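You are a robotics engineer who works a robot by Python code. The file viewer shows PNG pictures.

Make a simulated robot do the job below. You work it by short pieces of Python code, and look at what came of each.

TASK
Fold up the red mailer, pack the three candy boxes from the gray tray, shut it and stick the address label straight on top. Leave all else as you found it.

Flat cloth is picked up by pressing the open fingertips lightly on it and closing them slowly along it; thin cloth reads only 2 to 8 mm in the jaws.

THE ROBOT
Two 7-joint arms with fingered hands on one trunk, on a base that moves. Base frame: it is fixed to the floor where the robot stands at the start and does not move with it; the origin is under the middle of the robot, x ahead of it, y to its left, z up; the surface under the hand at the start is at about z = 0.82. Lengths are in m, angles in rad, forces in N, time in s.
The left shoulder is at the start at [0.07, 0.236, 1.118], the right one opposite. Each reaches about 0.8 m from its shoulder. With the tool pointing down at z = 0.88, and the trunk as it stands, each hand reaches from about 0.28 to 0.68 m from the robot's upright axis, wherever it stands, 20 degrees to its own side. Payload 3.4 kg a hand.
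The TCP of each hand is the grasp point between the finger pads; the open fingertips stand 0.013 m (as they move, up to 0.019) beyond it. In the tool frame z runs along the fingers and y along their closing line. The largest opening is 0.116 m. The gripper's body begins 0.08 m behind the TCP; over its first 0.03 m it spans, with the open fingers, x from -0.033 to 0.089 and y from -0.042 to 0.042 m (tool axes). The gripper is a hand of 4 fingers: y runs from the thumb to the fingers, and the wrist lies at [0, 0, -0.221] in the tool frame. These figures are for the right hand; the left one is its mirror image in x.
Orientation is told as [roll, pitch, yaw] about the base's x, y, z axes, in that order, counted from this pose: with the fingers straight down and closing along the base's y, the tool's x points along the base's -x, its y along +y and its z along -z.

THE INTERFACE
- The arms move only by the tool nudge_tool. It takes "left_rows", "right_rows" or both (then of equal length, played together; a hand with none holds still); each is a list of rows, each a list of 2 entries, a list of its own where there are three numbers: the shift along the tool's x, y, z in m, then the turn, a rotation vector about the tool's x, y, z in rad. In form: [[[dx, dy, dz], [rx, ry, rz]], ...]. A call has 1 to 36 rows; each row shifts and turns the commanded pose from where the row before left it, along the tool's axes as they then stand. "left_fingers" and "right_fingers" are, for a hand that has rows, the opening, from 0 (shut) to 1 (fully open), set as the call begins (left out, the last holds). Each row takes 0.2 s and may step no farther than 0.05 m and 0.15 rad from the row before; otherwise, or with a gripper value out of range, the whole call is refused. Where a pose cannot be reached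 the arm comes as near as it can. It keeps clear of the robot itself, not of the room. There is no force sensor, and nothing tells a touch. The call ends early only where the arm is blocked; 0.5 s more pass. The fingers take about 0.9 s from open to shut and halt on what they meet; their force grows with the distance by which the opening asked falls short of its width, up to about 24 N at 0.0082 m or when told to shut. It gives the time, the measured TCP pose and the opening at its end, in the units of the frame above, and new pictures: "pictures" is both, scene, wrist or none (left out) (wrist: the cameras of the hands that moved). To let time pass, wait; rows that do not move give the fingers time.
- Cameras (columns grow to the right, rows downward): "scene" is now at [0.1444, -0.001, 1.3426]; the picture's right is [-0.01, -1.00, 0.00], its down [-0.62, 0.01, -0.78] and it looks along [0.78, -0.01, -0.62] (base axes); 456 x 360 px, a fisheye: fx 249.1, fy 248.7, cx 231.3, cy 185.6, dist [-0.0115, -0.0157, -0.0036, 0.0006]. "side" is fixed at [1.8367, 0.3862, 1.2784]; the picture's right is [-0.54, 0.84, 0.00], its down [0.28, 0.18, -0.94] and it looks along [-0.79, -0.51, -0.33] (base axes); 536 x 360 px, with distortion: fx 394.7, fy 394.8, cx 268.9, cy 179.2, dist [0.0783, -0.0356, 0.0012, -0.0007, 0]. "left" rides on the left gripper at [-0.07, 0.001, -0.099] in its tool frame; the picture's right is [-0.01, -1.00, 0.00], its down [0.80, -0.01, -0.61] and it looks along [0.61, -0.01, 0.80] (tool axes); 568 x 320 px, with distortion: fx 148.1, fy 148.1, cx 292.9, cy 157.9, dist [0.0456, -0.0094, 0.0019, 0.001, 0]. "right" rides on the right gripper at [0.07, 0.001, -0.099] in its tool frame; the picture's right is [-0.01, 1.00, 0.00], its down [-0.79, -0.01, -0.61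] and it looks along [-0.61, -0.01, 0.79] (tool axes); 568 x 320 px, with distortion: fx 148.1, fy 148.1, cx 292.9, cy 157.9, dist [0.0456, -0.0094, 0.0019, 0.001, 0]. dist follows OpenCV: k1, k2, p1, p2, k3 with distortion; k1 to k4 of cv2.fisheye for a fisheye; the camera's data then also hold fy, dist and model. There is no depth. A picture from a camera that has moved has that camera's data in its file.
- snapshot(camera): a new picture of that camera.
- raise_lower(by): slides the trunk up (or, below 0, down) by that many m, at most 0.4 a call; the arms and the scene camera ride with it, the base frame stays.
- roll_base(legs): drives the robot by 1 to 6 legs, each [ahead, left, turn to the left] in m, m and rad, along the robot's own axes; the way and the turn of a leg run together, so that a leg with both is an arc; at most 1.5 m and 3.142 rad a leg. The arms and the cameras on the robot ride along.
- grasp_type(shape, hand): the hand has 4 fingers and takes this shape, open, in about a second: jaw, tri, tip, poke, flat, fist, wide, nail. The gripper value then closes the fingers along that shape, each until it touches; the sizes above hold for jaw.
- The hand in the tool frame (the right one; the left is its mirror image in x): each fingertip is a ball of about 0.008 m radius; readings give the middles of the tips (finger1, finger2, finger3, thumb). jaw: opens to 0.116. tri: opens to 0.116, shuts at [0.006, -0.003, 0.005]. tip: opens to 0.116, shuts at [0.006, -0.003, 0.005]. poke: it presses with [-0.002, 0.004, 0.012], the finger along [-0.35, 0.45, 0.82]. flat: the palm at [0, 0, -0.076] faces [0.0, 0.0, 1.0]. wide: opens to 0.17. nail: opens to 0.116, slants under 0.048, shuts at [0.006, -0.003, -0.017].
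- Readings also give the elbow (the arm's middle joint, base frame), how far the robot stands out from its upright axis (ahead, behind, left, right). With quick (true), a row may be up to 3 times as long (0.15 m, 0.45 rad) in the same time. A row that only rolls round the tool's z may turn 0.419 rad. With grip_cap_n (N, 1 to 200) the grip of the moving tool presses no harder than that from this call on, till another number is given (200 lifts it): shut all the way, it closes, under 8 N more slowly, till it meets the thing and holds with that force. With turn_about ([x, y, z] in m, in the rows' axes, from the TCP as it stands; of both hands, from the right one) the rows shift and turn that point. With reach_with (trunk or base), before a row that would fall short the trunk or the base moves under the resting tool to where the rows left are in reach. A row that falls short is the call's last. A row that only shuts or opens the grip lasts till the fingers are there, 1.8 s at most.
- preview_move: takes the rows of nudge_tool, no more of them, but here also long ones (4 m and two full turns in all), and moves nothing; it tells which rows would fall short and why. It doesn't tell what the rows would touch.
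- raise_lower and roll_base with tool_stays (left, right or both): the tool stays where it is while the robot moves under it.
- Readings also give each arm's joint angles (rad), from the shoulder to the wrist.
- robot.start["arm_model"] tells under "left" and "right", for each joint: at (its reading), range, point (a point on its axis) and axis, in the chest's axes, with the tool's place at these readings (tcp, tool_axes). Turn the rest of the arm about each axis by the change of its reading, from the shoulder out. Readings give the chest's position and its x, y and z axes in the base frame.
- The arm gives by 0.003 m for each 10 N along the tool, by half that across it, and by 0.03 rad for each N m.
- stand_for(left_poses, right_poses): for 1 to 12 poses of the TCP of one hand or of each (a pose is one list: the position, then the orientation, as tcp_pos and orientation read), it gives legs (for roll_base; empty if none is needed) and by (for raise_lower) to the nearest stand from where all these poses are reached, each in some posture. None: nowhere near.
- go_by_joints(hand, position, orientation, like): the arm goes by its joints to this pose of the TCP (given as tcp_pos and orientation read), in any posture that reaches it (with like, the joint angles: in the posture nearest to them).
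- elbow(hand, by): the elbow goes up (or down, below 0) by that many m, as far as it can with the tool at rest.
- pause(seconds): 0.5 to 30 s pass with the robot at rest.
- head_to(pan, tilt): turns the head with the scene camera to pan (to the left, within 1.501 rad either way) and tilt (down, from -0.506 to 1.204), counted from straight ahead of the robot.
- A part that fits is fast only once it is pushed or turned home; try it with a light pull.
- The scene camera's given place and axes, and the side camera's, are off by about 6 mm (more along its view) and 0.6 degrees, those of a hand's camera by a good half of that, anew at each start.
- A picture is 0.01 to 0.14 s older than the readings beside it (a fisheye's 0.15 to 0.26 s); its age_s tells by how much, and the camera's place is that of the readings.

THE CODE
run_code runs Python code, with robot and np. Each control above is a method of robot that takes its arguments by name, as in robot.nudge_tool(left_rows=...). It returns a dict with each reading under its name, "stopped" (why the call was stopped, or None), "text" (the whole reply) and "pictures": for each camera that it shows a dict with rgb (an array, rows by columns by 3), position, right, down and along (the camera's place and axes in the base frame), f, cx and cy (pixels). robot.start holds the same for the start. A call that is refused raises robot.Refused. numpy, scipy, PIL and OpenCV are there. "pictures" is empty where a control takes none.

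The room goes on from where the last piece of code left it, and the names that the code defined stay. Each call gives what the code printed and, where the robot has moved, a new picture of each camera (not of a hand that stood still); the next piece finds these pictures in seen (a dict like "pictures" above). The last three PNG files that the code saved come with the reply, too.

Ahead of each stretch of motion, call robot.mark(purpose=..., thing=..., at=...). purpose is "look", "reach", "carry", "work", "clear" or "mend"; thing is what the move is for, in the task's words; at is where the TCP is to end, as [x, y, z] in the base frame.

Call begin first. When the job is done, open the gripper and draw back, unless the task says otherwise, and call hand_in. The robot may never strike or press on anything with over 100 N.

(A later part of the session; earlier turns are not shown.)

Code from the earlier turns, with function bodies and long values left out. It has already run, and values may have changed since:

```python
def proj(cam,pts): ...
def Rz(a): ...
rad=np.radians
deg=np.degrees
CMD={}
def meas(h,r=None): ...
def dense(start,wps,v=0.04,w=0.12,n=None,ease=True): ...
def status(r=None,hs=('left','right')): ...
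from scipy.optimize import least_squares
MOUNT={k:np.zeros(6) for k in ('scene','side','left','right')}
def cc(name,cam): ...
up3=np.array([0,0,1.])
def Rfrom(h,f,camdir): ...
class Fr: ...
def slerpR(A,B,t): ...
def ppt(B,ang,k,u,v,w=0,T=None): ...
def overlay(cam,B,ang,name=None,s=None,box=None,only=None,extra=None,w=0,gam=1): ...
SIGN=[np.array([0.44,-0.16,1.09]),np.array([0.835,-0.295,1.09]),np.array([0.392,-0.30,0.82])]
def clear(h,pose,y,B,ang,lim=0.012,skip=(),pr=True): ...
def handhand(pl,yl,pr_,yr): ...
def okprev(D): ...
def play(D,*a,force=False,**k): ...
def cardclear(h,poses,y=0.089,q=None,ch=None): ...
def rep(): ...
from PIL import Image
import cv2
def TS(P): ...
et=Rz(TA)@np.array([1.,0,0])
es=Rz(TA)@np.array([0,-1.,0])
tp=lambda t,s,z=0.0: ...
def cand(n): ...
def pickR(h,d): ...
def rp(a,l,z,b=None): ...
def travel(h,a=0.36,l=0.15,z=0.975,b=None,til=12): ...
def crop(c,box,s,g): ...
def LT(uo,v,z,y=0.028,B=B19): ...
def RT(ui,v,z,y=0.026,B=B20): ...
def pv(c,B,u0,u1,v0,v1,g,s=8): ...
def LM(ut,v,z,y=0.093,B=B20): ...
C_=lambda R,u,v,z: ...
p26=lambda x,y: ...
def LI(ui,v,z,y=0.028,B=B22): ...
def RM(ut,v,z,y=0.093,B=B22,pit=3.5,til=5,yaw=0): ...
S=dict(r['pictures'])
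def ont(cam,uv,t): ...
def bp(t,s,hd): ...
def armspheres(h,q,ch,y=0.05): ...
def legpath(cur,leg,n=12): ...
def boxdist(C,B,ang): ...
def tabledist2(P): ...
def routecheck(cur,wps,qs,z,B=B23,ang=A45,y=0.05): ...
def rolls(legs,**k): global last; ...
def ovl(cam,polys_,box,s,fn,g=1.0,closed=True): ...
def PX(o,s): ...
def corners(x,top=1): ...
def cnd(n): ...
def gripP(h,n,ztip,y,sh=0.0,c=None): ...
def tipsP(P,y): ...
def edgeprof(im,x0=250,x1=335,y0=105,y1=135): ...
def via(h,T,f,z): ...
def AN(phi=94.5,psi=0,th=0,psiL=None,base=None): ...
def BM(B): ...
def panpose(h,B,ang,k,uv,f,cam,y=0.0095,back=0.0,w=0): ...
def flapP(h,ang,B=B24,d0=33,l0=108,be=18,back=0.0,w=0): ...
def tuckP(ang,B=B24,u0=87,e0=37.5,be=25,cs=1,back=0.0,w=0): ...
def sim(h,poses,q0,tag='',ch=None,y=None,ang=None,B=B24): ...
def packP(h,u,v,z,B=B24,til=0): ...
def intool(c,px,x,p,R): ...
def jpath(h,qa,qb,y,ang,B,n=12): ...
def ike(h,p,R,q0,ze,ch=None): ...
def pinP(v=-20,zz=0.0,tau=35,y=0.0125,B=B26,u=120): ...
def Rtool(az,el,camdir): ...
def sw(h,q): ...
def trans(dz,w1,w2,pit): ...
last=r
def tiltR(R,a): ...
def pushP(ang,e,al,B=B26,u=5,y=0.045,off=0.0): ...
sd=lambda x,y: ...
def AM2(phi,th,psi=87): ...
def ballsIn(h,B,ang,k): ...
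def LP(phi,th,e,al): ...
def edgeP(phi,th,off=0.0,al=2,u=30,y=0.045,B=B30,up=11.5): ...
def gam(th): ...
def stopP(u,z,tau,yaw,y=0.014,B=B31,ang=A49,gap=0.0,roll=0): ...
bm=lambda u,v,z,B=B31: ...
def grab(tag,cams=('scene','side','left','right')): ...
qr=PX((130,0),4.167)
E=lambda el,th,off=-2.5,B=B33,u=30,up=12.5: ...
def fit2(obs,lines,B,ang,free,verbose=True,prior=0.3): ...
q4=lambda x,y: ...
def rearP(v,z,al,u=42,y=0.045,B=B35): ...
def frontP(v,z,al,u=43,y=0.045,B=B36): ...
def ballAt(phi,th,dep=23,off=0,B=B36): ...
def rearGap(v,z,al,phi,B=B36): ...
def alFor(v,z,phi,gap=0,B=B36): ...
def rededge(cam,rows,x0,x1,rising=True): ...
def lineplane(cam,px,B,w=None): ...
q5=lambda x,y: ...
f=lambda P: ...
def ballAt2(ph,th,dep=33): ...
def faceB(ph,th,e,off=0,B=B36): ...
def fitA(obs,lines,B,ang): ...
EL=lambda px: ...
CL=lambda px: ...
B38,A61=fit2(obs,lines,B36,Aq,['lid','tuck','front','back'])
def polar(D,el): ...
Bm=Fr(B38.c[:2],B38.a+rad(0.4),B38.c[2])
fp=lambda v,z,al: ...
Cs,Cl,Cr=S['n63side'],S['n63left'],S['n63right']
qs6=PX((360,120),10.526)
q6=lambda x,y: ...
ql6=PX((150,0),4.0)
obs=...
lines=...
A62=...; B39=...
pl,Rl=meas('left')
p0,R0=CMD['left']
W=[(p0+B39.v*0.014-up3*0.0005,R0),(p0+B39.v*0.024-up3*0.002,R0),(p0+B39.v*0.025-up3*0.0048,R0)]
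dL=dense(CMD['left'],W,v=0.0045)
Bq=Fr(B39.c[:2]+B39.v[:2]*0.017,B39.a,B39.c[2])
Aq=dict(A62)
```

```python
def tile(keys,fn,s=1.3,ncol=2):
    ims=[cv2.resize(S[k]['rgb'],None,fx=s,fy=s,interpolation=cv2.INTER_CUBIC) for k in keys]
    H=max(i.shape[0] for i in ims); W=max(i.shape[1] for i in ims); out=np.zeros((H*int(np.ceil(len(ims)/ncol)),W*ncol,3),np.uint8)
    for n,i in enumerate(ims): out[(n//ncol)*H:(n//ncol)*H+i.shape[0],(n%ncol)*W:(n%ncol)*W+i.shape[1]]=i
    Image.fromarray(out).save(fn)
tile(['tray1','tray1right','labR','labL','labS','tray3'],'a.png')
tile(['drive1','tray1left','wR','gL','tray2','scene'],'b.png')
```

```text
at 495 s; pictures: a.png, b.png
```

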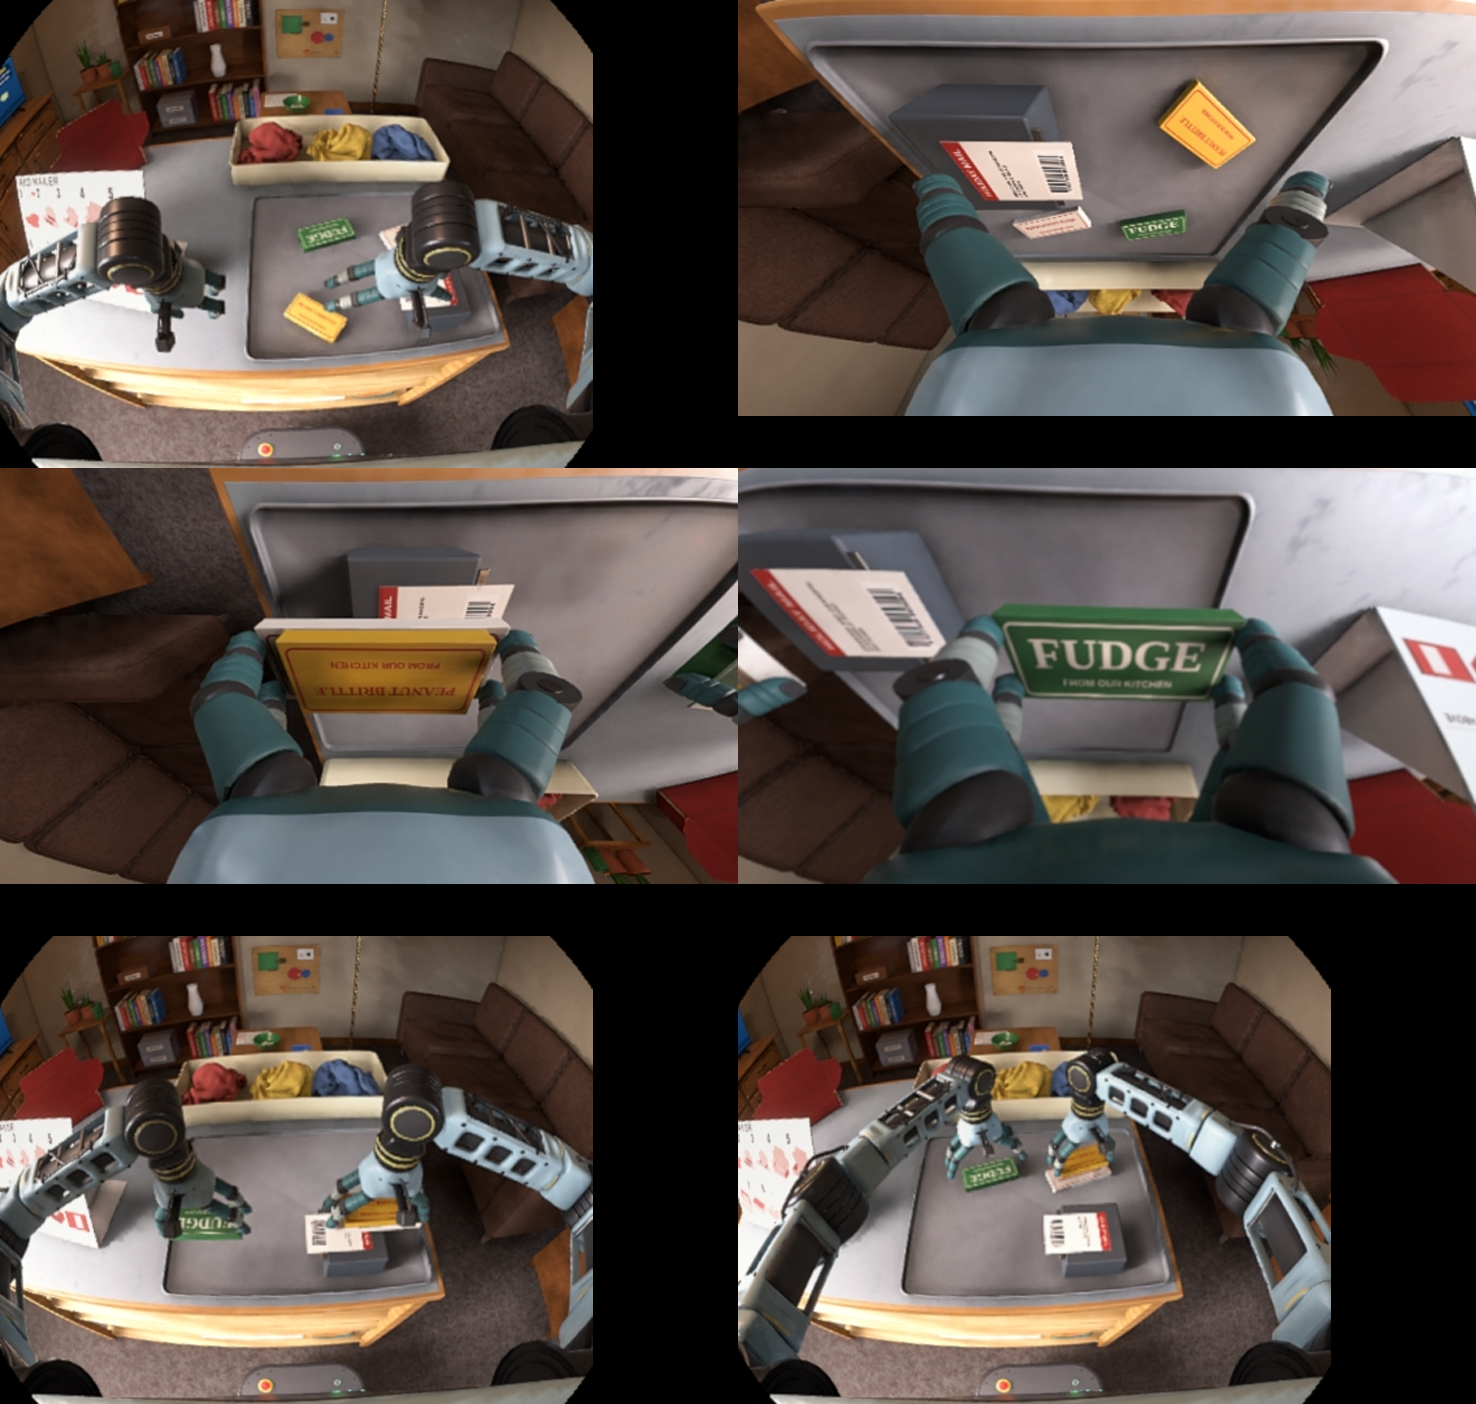

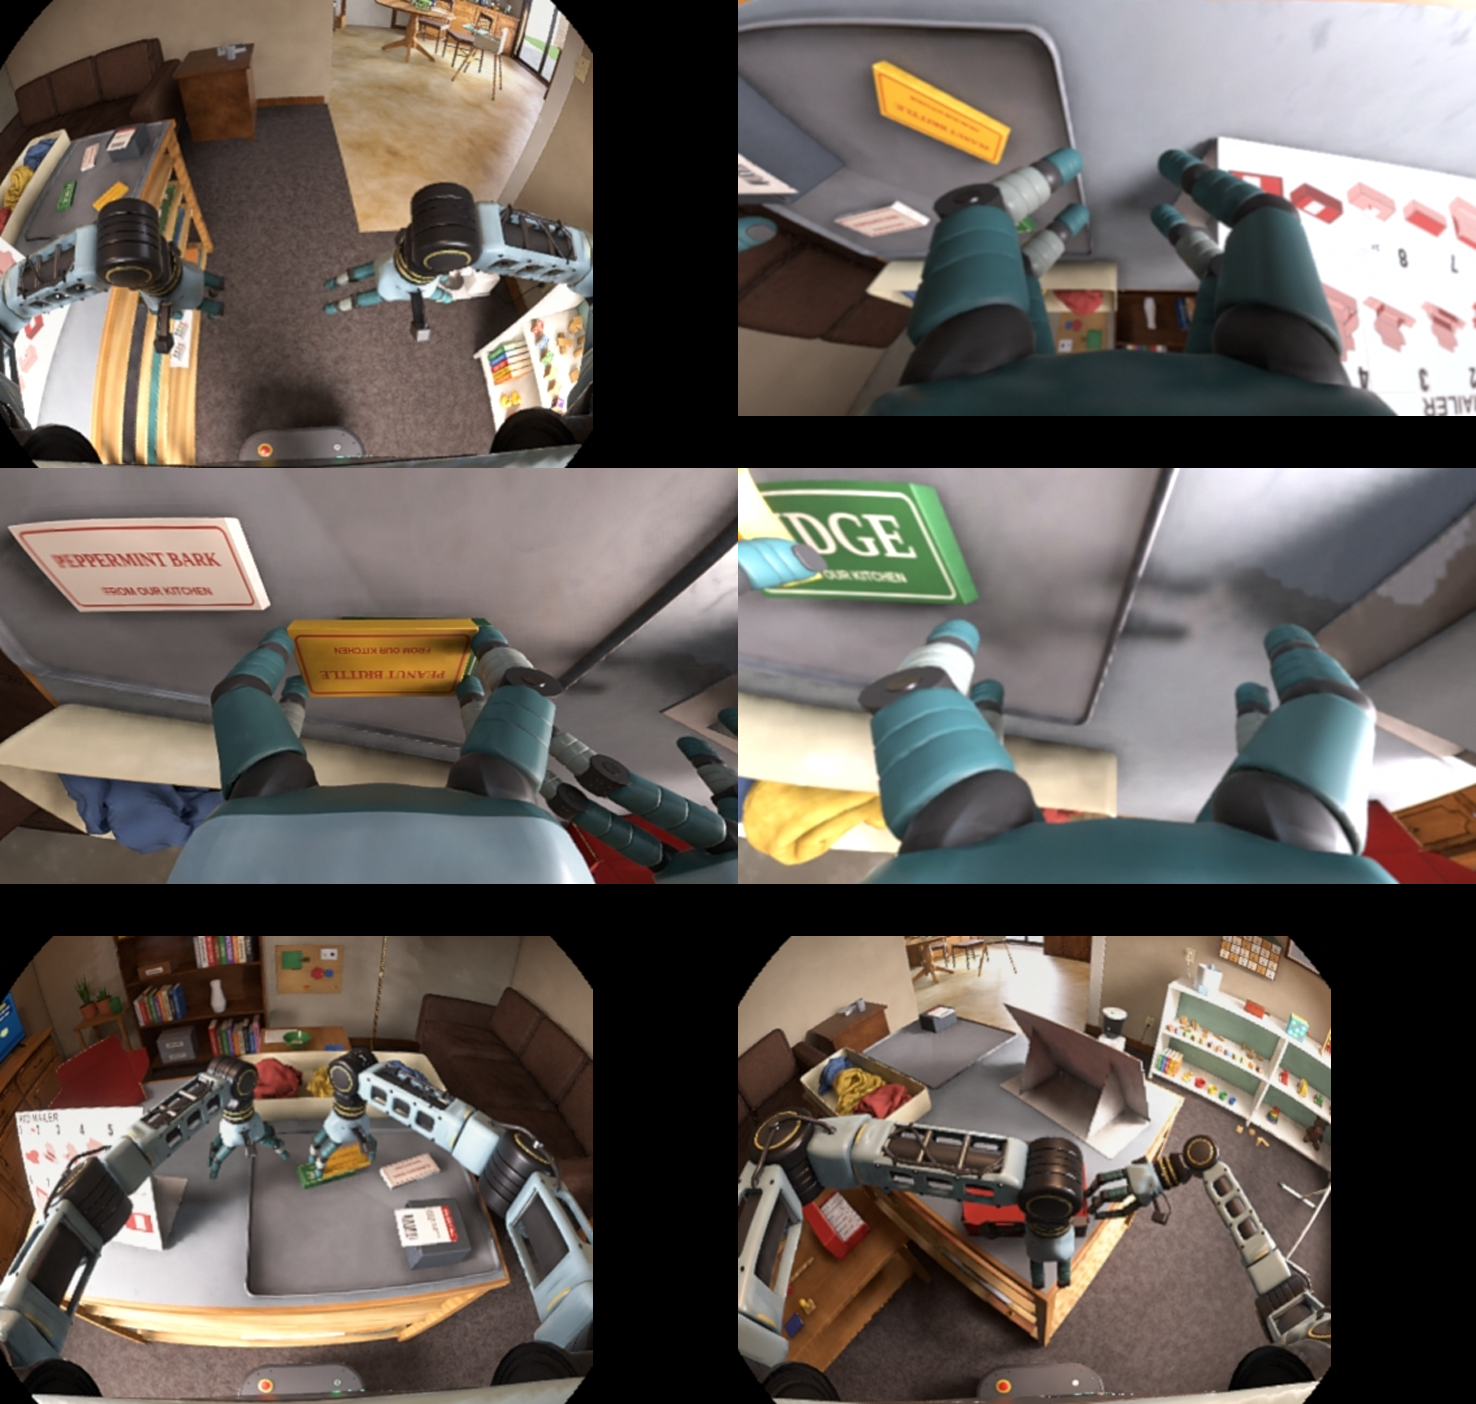

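```python
a=crop(S['tray1left'],(365,95,500,200),7,0.9); b=crop(S['labL'],(490,100,568,205),7,0.9)
Image.fromarray(np.concatenate([a[::-1,::-1],b[::-1,::-1]],1)).save('a.png')
Image.fromarray(crop(S['tray1right'],(110,55,280,185),8,1.0)).save('b.png')
Image.fromarray(np.concatenate([crop(S['labL'],(0,35,190,170),5,1.0),crop(S['n64side'],(25,170,115,234),10.55,1.0)[:675]],1)).save('c.png')
```

```text
at 495 s; pictures: a.png, b.png, c.png
```

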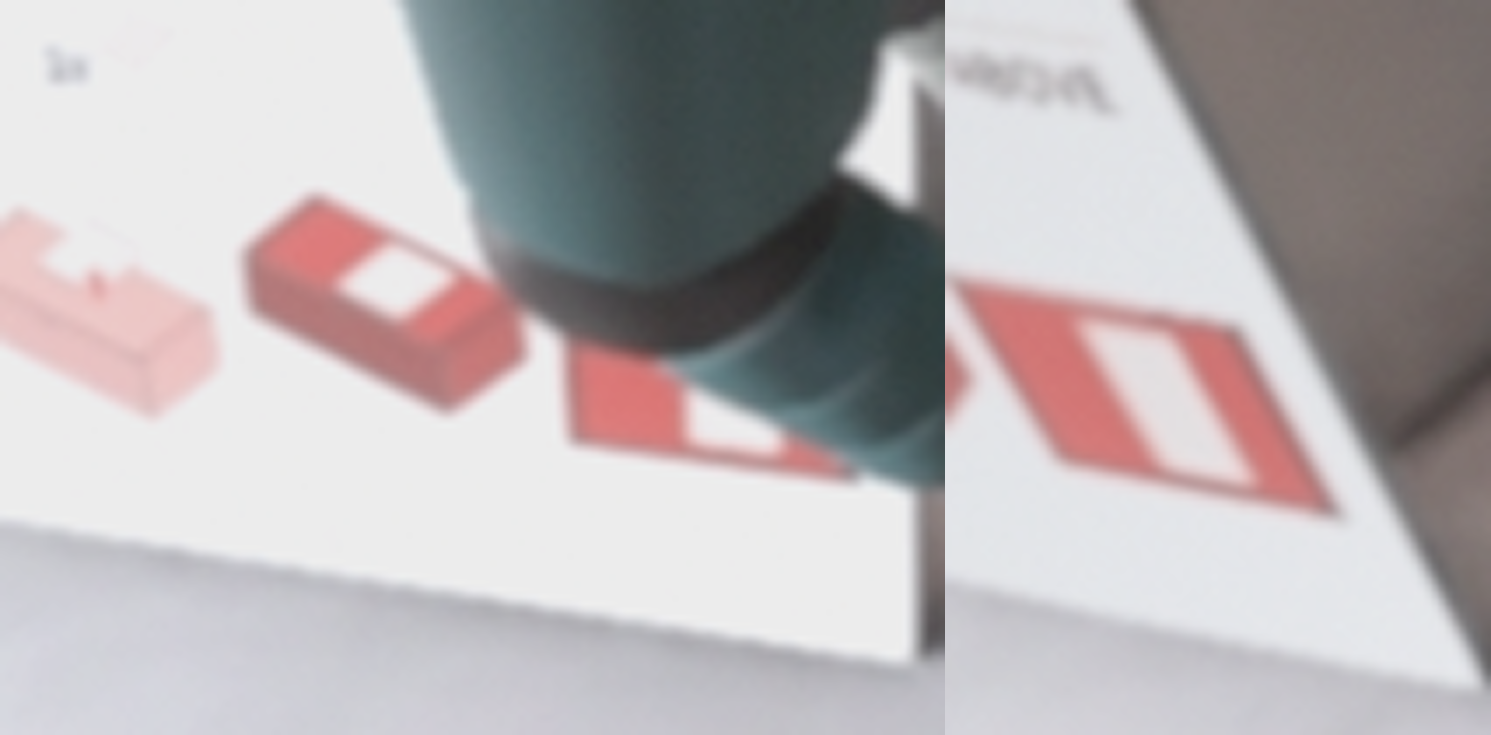

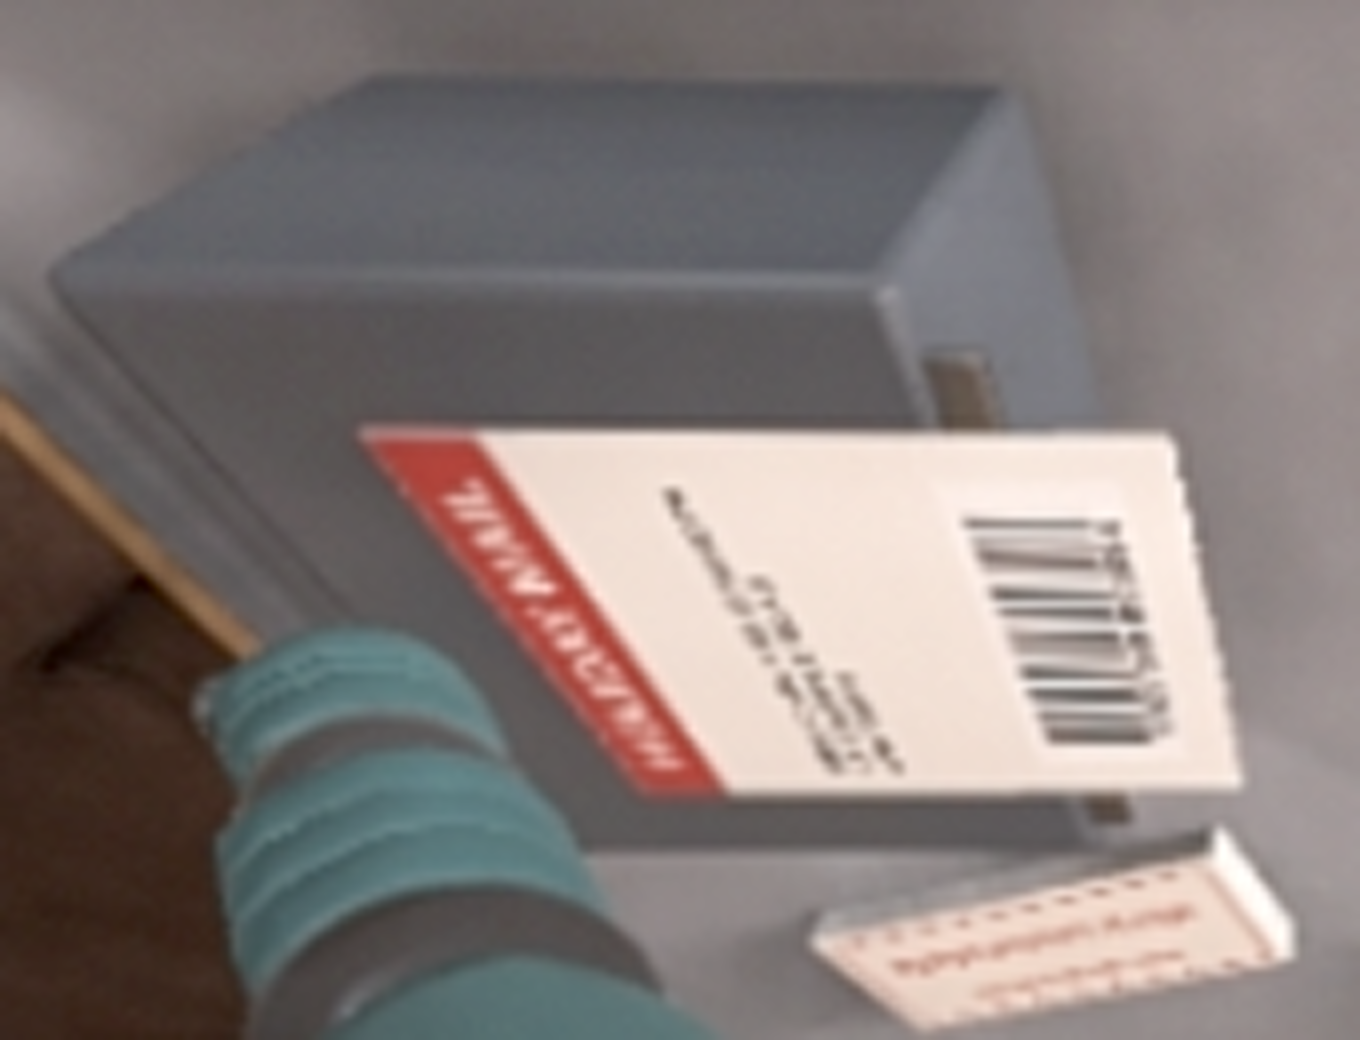

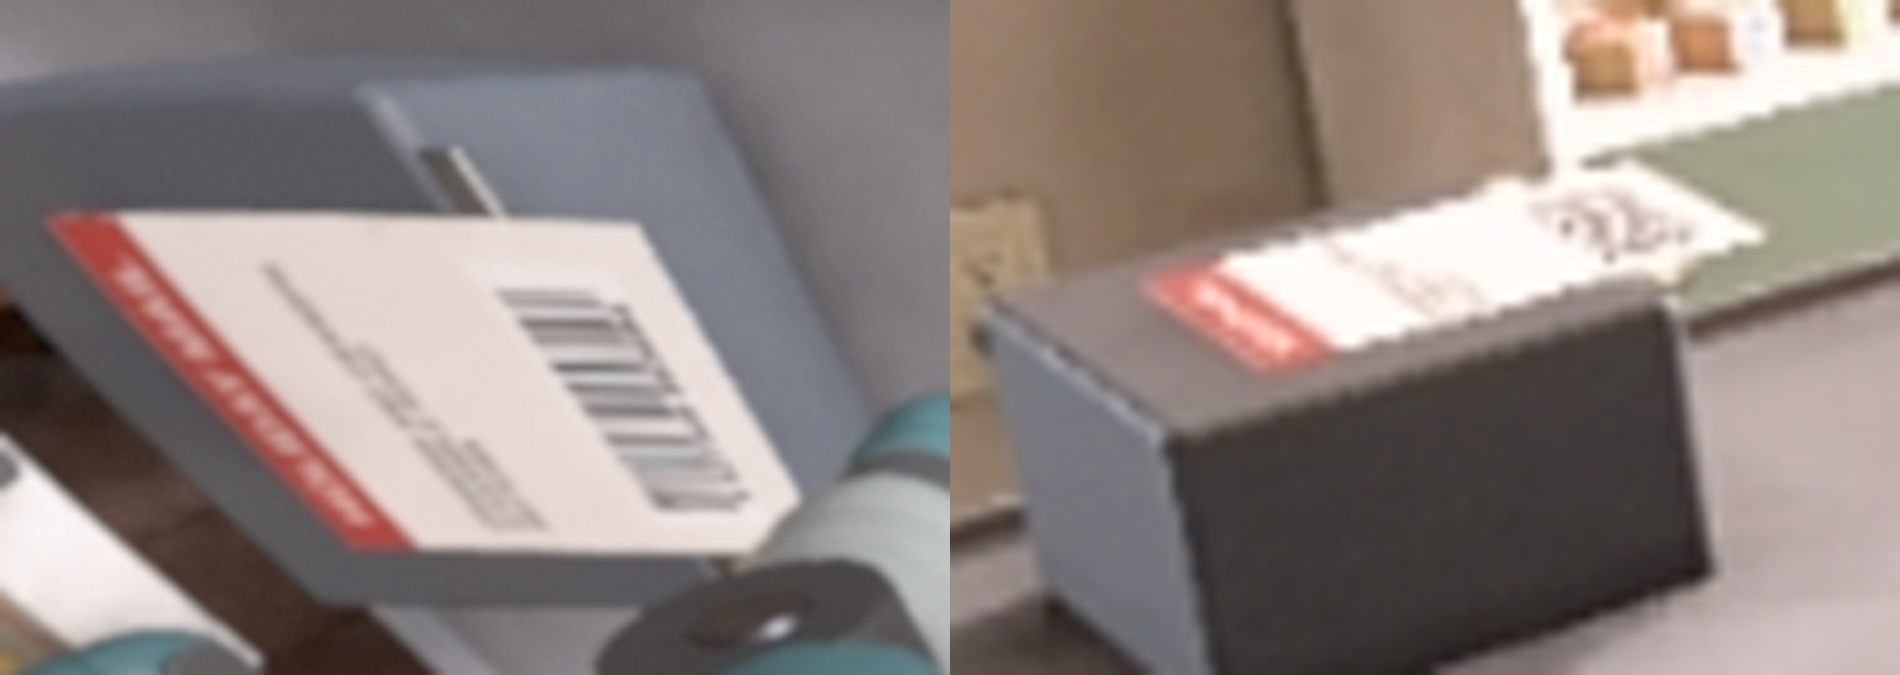

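```python
B40=Fr(Bq.c[:2]-Bq.v[:2]*0.002,Bq.a+rad(2.2),0.8235); A63=dict(A62); A63.update(front=87,back=87,lid=93,tuck=90)
qR=np.array(last['right_joint angles']); qL=np.array(last['left_joint angles'])
p0,R0=CMD['left']; pr0,Rr0=CMD['right']
wL=[(p0-B40.v*0.005+up3*0.008,R0),(p0-B40.v*0.015+up3*0.05,R0)]
TR=travel('right',0.36,0.2,0.985)
wR=[(pr0+B40.v*0.005+B40.u*0.012+up3*0.004,Rr0),(pr0+B40.v*0.002+B40.u*0.06+up3*0.012,Rr0),(bm(178,20,90,B40),slerpR(Rr0,TR[1],0.2)),TR]
dR=dense(CMD['right'],wR[:2],v=0.016)+dense(wR[1],wR[2:],v=0.035); dL=dense(CMD['left'],wL,n=6); dL+= [dL[-1]]*(len(dR)-len(dL))
print(len(dR),cardclear('right',dR,y=0.014),[min(list(clear('right',P,0.014,B40,A63,lim=0.05,pr=False).values())+[50]) for P in dR])
qR2=sim('right',dR,qR,B=B40); print(min(handhand(a,0.045,b,0.014) for a,b in zip(dL,dR)),okprev({'left':dL,'right':dR}))
print('card TS',TS(np.array(SIGN)).round(3).tolist())
```

```text
15 [32, 25, 23, 26, 31, 42, 65, 90, 118, 150, 181, 211, 238, 266, 278] [2.9, 8.7, 9.6, 15.0, 19.1, 16.9, 26.0, 37.5, 49.9, 50, 50, 50, 50, 50, 50]
 right q [ 0.62  0.94 -0.63  2.46  1.09 -1.92 -0.44] maxstep 0.29 worst 0.0000 elb [ 0.49 -0.32  0.26] wr [ 0.24 -0.2   0.38] card 0.279
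(0.066, 'distb-', 'distc+') True
card TS [[0.065, 0.404, 1.09], [0.477, 0.467, 1.09], [0.042, 0.55, 0.82]]
at 495 s; pictures: scene, side
```

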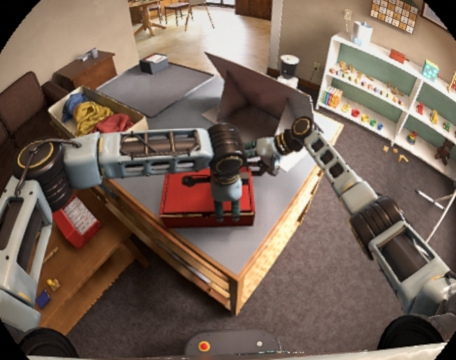

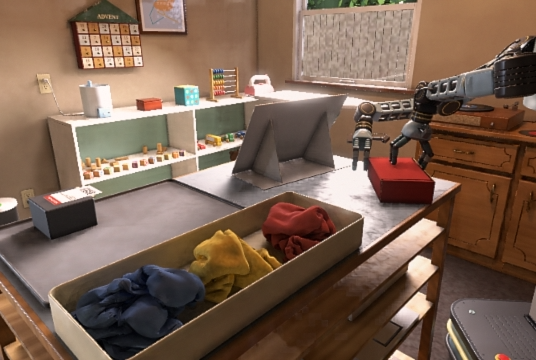

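```python
def rightRest(a=0.37,l=0.17,z=0.955,tau=60,b=None):
    b=b or last['robot x, y, heading']; Q=Rz(b[2]); return (rp(a,-l,z,b),Rfrom('right',Q@np.array([0.1,np.cos(rad(tau)),-np.sin(rad(tau))]),Q@np.array([-1.,0,0])))
TR=rightRest()
wR=[(pr0+B40.v*0.002+B40.u*0.016+up3*0.006,Rr0),(pr0+B40.v*0.0+B40.u*0.055+up3*0.018,Rz(rad(-4))@Rr0),(bm(176,25,88,B40),slerpR(Rr0,TR[1],0.25)),TR]
dR=dense(CMD['right'],wR[:2],v=0.016)+dense(wR[1],wR[2:],v=0.035); dL=[CMD['left']]*5+dense(CMD['left'],wL,n=6); dL+= [dL[-1]]*(len(dR)-len(dL))
print(len(dR),cardclear('right',dR,y=0.014),[min(list(clear('right',P,0.014,B40,A63,lim=0.05,pr=False).values())+[50]) for P in dR])
qR2=sim('right',dR,qR,B=B40); print(min(handhand(a,0.045,b,0.014) for a,b in zip(dL,dR)),okprev({'left':dL,'right':dR}))
```

```text
14 [34, 29, 31, 36, 40, 50, 72, 95, 122, 151, 182, 214, 246, 262] [0.7, 4.4, 5.5, 10.1, 13.9, 14.2, 27.5, 40.1, 50, 50, 50, 50, 50, 50]
 right q [ 0.18  1.04 -0.28  2.3   1.41 -1.41 -0.74] maxstep 0.21 worst 0.0000 elb [ 0.51 -0.39  0.25] wr [ 0.32 -0.17  0.32] card 0.262
(0.06, 'distb-', 'distc+') True
at 495 s; pictures: scene, side
```

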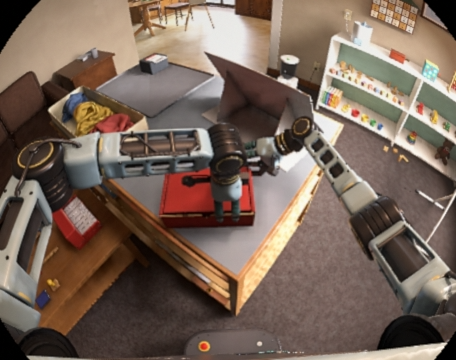

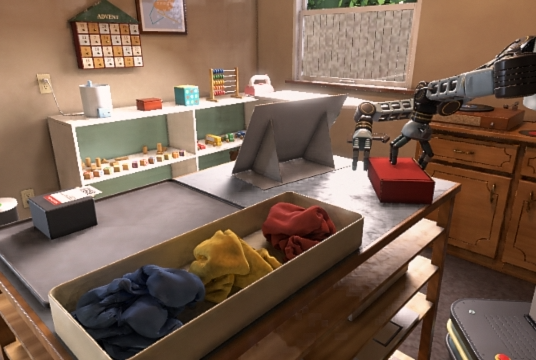

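```python
robot.mark(purpose='clear',thing='red mailer',at=list(map(float,dL[-1][0])))
r=play({'left':dL,'right':dR}); 
grab('n65')
overlay(S['n65side'],B40,A63,'b.png',box=(355,135,455,215),only=['lid','front','back','oL'],gam=0.6,w=-1.5)
overlay(S['n65left'],B40,A63,'a.png',box=(200,0,460,220),only=['lid','front'],gam=0.7)
overlay(S['n65right'],B40,A63,'c.png',only=['lid','front','oR'],gam=0.7)
```

```text
left [0.5501 0.1111 0.942 ] rpy [-0.182 -0.004  0.52 ] err mm [-0.3 -0.4 -1.8] rad [ 0.003 -0.003  0.001] w 0.0749 q [1.59, 0.258, -1.747, 1.641, 1.393, -1.37, -1.716] elb [0.7395, 0.3624, 1.2102]
right [0.3625 0.1227 0.9563] rpy [ 0.526 -0.092 -1.11 ] err mm [-0.8 -0.   1.3] rad [-0.005 -0.003  0.003] w 0.0131 q [0.159, 1.068, -0.279, 2.321, 1.415, -1.382, -0.737] elb [-0.0237, 0.1949, 1.0756]
t 498.0 stopped None base [0.3319, 0.5287, -1.063] chest [0.3304, 0.5226, 1.2113]
b.png box (355, 135, 455, 215) s 12.5
a.png box (200, 0, 460, 220) s 4.545
c.png box (281, 88, 419, 210) s 8.197
at 498 s; pictures: scene, right, left, side, b.png, a.png, c.png
```

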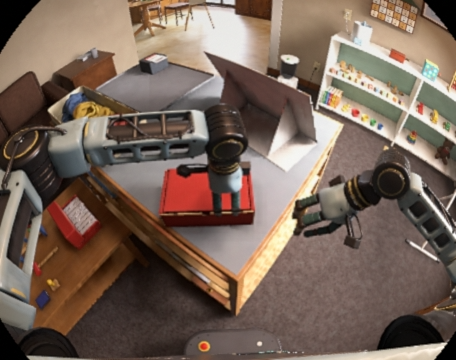

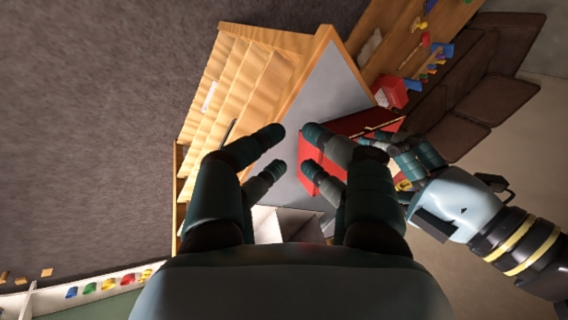

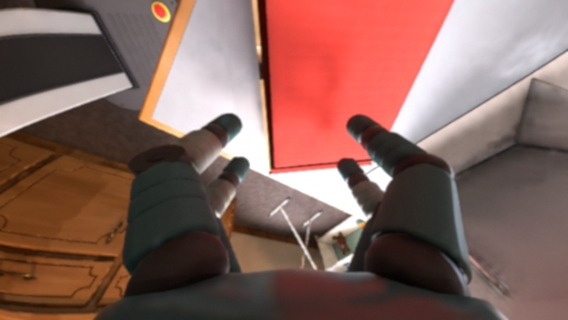

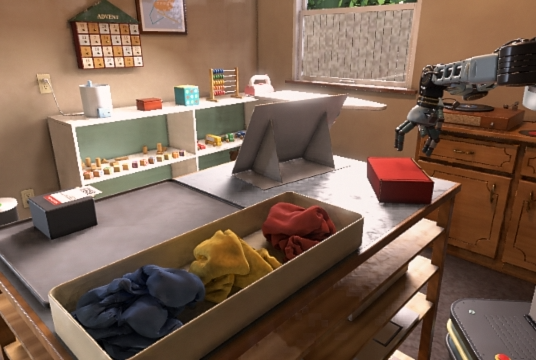

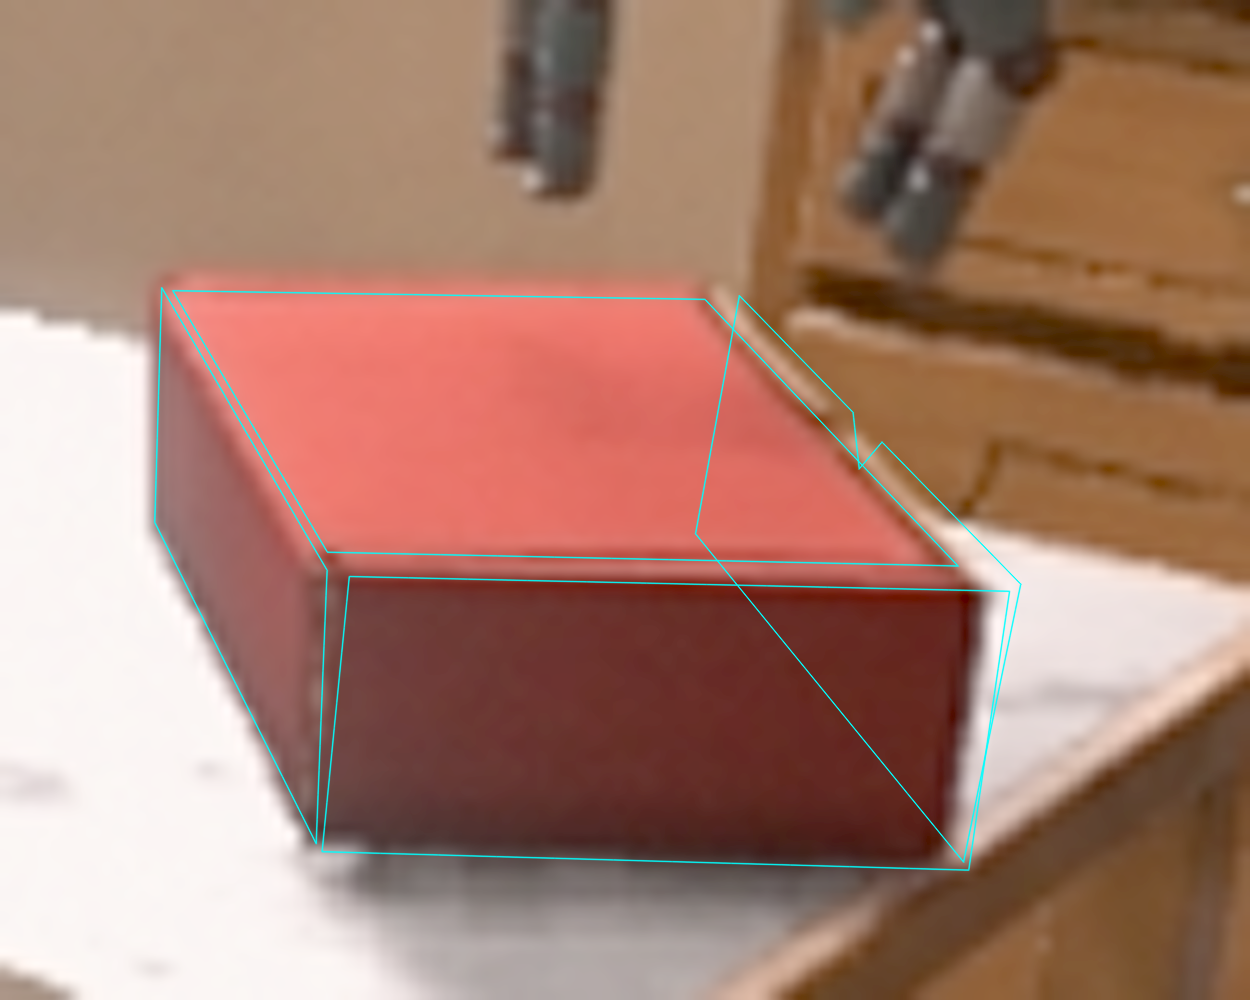

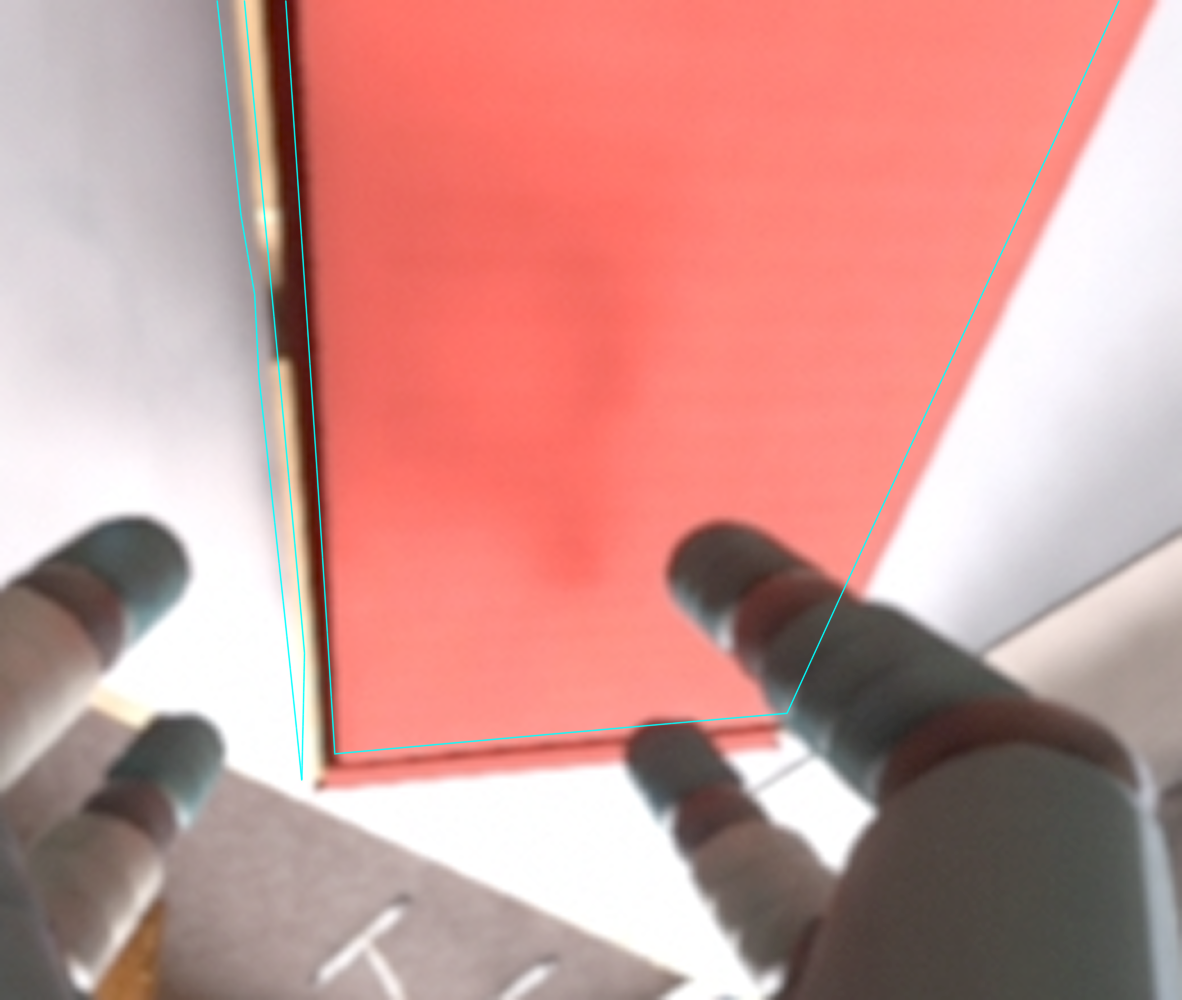

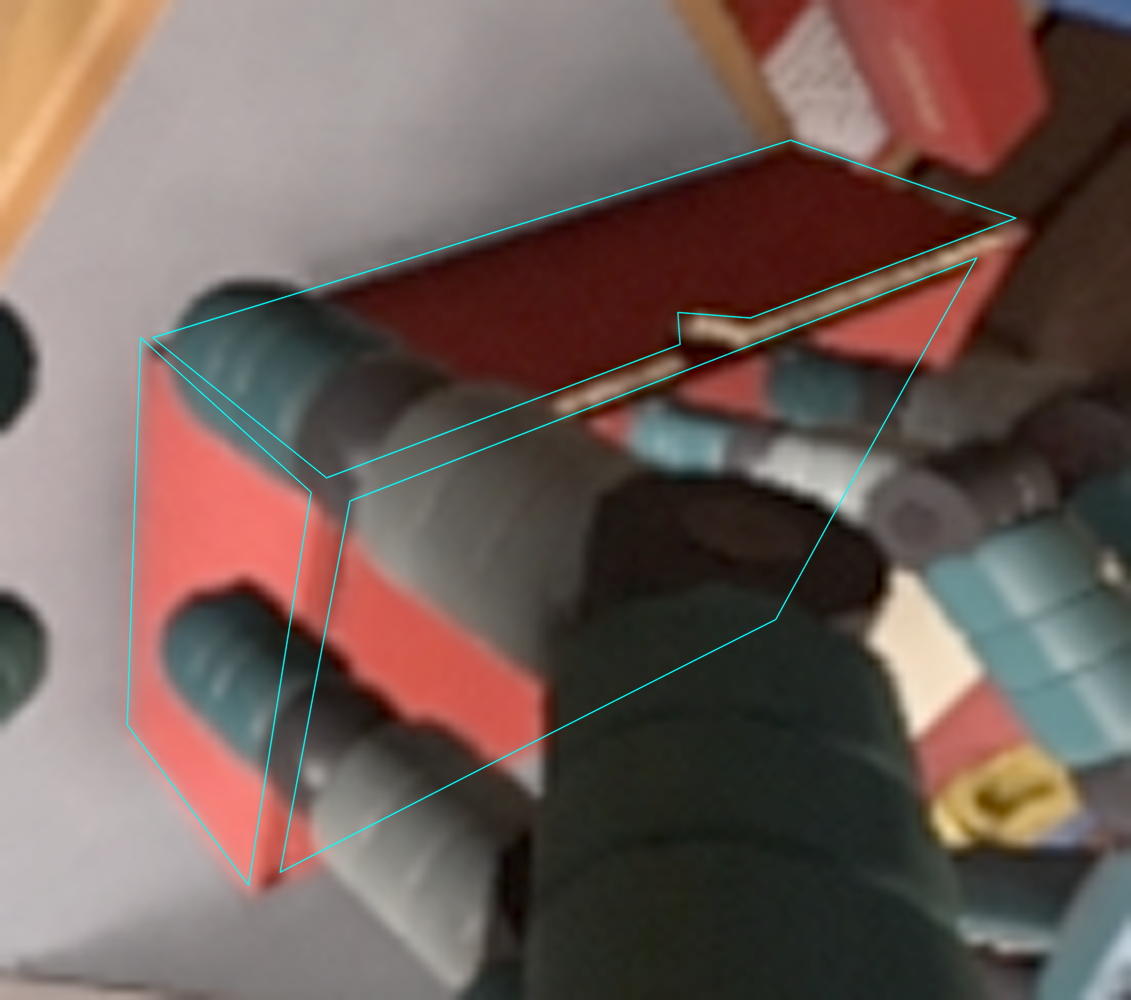

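```python
print({k:list(S[k].keys()) for k in ['tray1right','labL','n65side']})
qs7=PX((355,135),12.5); q7=lambda x,y:qs7(x+5,y+6); ql7=PX((200,0),4.545)
Cs,Cl=S['n65side'],S['n65left']
obs=[(Cs,'oL',(-119.1,72.5,-1.5),q7(310,838)),(Cs,'oL',(-119.1,-72.5,-1.5),q7(945,862)),(Cs,'front',(-115.6,-140,-1.5),q7(985,580)),(Cs,'back',(115.6,71.4,-1.5),q7(152,520)),(Cs,'back',(115.6,139.6,-1.5),q7(158,278)),
(Cl,'front',(-12,-140,0),ql7(266,210)),(Cl,'front',(12,-140,0),ql7(281,360)),(Cl,'lid',(107.4,281,-1.5),ql7(337,761))]
lines=[(Cl,'lid',(-107,281,-1.5),(107,281,-1.5),ql7(298,0)),(Cl,'front',(-115,-140,0),(115,-140,0),ql7(250,0)),(Cl,'front',(-115,-140,0),(115,-140,0),ql7(316,740)),(Cl,'back',(-115,139.6,-1.5),(115,139.6,-1.5),ql7(1158,0)),(Cl,'back',(-115,139.6,-1.5),(115,139.6,-1.5),ql7(868,590))]
B41,A64=fit2(obs,lines,Fr(B40.c[:2],B40.a,0.825),A63,['lid','front','back'])
print('corners TS',[TS(B41.p(a,b,0)).round(3)[:2].tolist() for a in (-.119,.119) for b in (-.072,.072)])
a1=PX((110,55),8); a2=PX((0,35),5); a3=PX((25,170),10.55)
LO=[(S['tray1right'],(1,1),a1(358,428)),(S['tray1right'],(1,-1),a1(645,798)),(S['tray1right'],(-1,1),a1(1170,433)),(S['tray1right'],(-1,-1),a1(1243,787)),
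(S['labL'],(1,1),a2(45,215)),(S['labL'],(1,-1),a2(350,548)),(S['labL'],(-1,1),a2(638,226)),
(S['n64side'],(1,1),a3(1140-950,280)),(S['n64side'],(1,-1),a3(1283-950,378)),(S['n64side'],(-1,1),a3(1630-950,163)),(S['n64side'],(-1,-1),a3(1768-950,240))]
def labpt(x,a,b):
    e=et*np.cos(x[3])+es*np.sin(x[3]); n=-et*np.sin(x[3])+es*np.cos(x[3]); e=e*np.cos(x[4])+up3*np.sin(x[4])
    return tp(x[0],x[1],x[2])+e*a*x[5]/2+n*b*x[6]/2
def fitlab(LO,x0):
    s=least_squares(lambda x:np.concatenate([proj(c,labpt(x,*ab))-np.array(px) for c,ab,px in LO]),x0,x_scale=0.01)
    print(s.x.round(4),'yaw,pitch',deg(s.x[3:5]).round(1),s.fun.reshape(-1,2).round(1).tolist()); return s.x
print(et,es)
XL=fitlab(LO,[0.983,0.625,0.901,0,0,0.116,0.077])
```

```text
{'tray1right': ['position', 'right', 'down', 'along', 'f', 'cx', 'cy', 'fy', 'dist', 'model', 'age_s', 'rgb'], 'labL': ['position', 'right', 'down', 'along', 'f', 'cx', 'cy', 'fy', 'dist', 'model', 'age_s', 'rgb'], 'n65side': ['position', 'right', 'down', 'along', 'f', 'cx', 'cy', 'fy', 'dist', 'model', 'age_s', 'rgb']}
c [0.6187 0.0898 0.825 ] a -151.97 {'lid': 92.6, 'front': 88.6, 'back': 86.6} phi 0.8 res [[-0.5, 0.2], [0.5, -0.1], [0.8, -0.6], [-0.7, -0.7], [-0.8, -0.1], [0.4, -1.4], [0.2, 1.8], [0.7, -0.3]] [ 0.8  0.1 -0.9 -1.4 -1.4] shift [-1.3  2.6  0. ] -0.3
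corners TS [[0.245, -0.004], [0.334, 0.109], [0.058, 0.144], [0.147, 0.257]]
[ 0.98419561 -0.17708474  0.        ] [-0.17708474 -0.98419561  0.        ]
[0.9777 0.6318 0.9089 0.0251 0.0327 0.1069 0.074 ] yaw,pitch [1.4 1.9] [[-5.6, -2.6], [-3.0, -0.3], [-1.3, -2.7], [-1.2, -0.3], [3.6, 2.1], [3.3, 0.7], [1.7, 2.4], [1.9, -4.6], [-0.3, -6.1], [-0.4, -2.8], [-1.0, -3.3]]
at 498 s; pictures: none, as the robot has not moved
```

```python
Image.fromarray(crop(S['tray3'],(222,198,312,272),12,1.0)).save('a.png')
for cr_ in (0,1):
  for cl_ in (0,1):
    R_=cc('right',S['tray1right']) if cr_ else S['tray1right']; L_=cc('left',S['labL']) if cl_ else S['labL']
    O=[(R_,ab,px) for c,ab,px in LO[:4]]+[(L_,ab,px) for c,ab,px in LO[4:7]]
    print(cr_,cl_,end=' '); fitlab(O,[0.983,0.625,0.901,0,0,0.116,0.077])
print(MOUNT)
for k in ['tray1right','labL','labR','tray3']: print(k,TS(S[k]['position']).round(3))
```

```text
0 0 [0.9698 0.6363 0.9163 0.0397 0.069  0.098  0.07  ] yaw,pitch [2.3 4. ] [[-0.1, -0.8], [0.1, 0.9], [1.1, -1.6], [-0.3, -0.2], [0.3, 0.6], [-0.3, -0.2], [-0.8, 1.4]]
0 1 [0.9771 0.6273 0.9071 0.0251 0.0436 0.1061 0.073 ] yaw,pitch [1.4 2.5] [[-0.3, 1.1], [-0.4, 0.9], [0.1, 0.2], [-0.5, 0.3], [-0.0, -0.5], [0.7, -1.2], [0.2, -0.4]]
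1 0 [0.9741 0.6347 0.9131 0.0315 0.0483 0.1035 0.0723] yaw,pitch [1.8 2.8] [[0.1, -0.7], [0.1, 0.0], [0.8, -1.0], [-0.2, -0.2], [-0.2, 0.6], [0.0, 0.1], [-0.5, 1.0]]
1 1 [0.9816 0.6256 0.9039 0.0177 0.0249 0.1117 0.0753] yaw,pitch [1.  1.4] [[-0.1, 1.1], [-0.4, 0.0], [-0.2, 0.8], [-0.4, 0.3], [-0.5, -0.4], [0.9, -0.9], [0.5, -0.7]]
{'scene': array([ 0.00399125, -0.00189424,  0.00418968, -0.00108647, -0.00323678,  0.00791898]), 'side': array([-0.00070805,  0.00263282,  0.00213913, -0.00661467,  0.00764267,  0.00454791]), 'left': array([-0.00121409,  0.00274715,  0.00616459, -0.00720435,  0.00226219, -0.00162553]), 'right': array([ 0.00086542, -0.00045246, -0.00518886, -0.00216068, -0.00257113, -0.00317222])}
tray1right [0.882 0.752 1.056]
labL [0.763 0.701 1.072]
labR [1.038 0.703 1.074]
tray3 [0.905 0.888 1.414]
at 498 s; pictures: a.png
```

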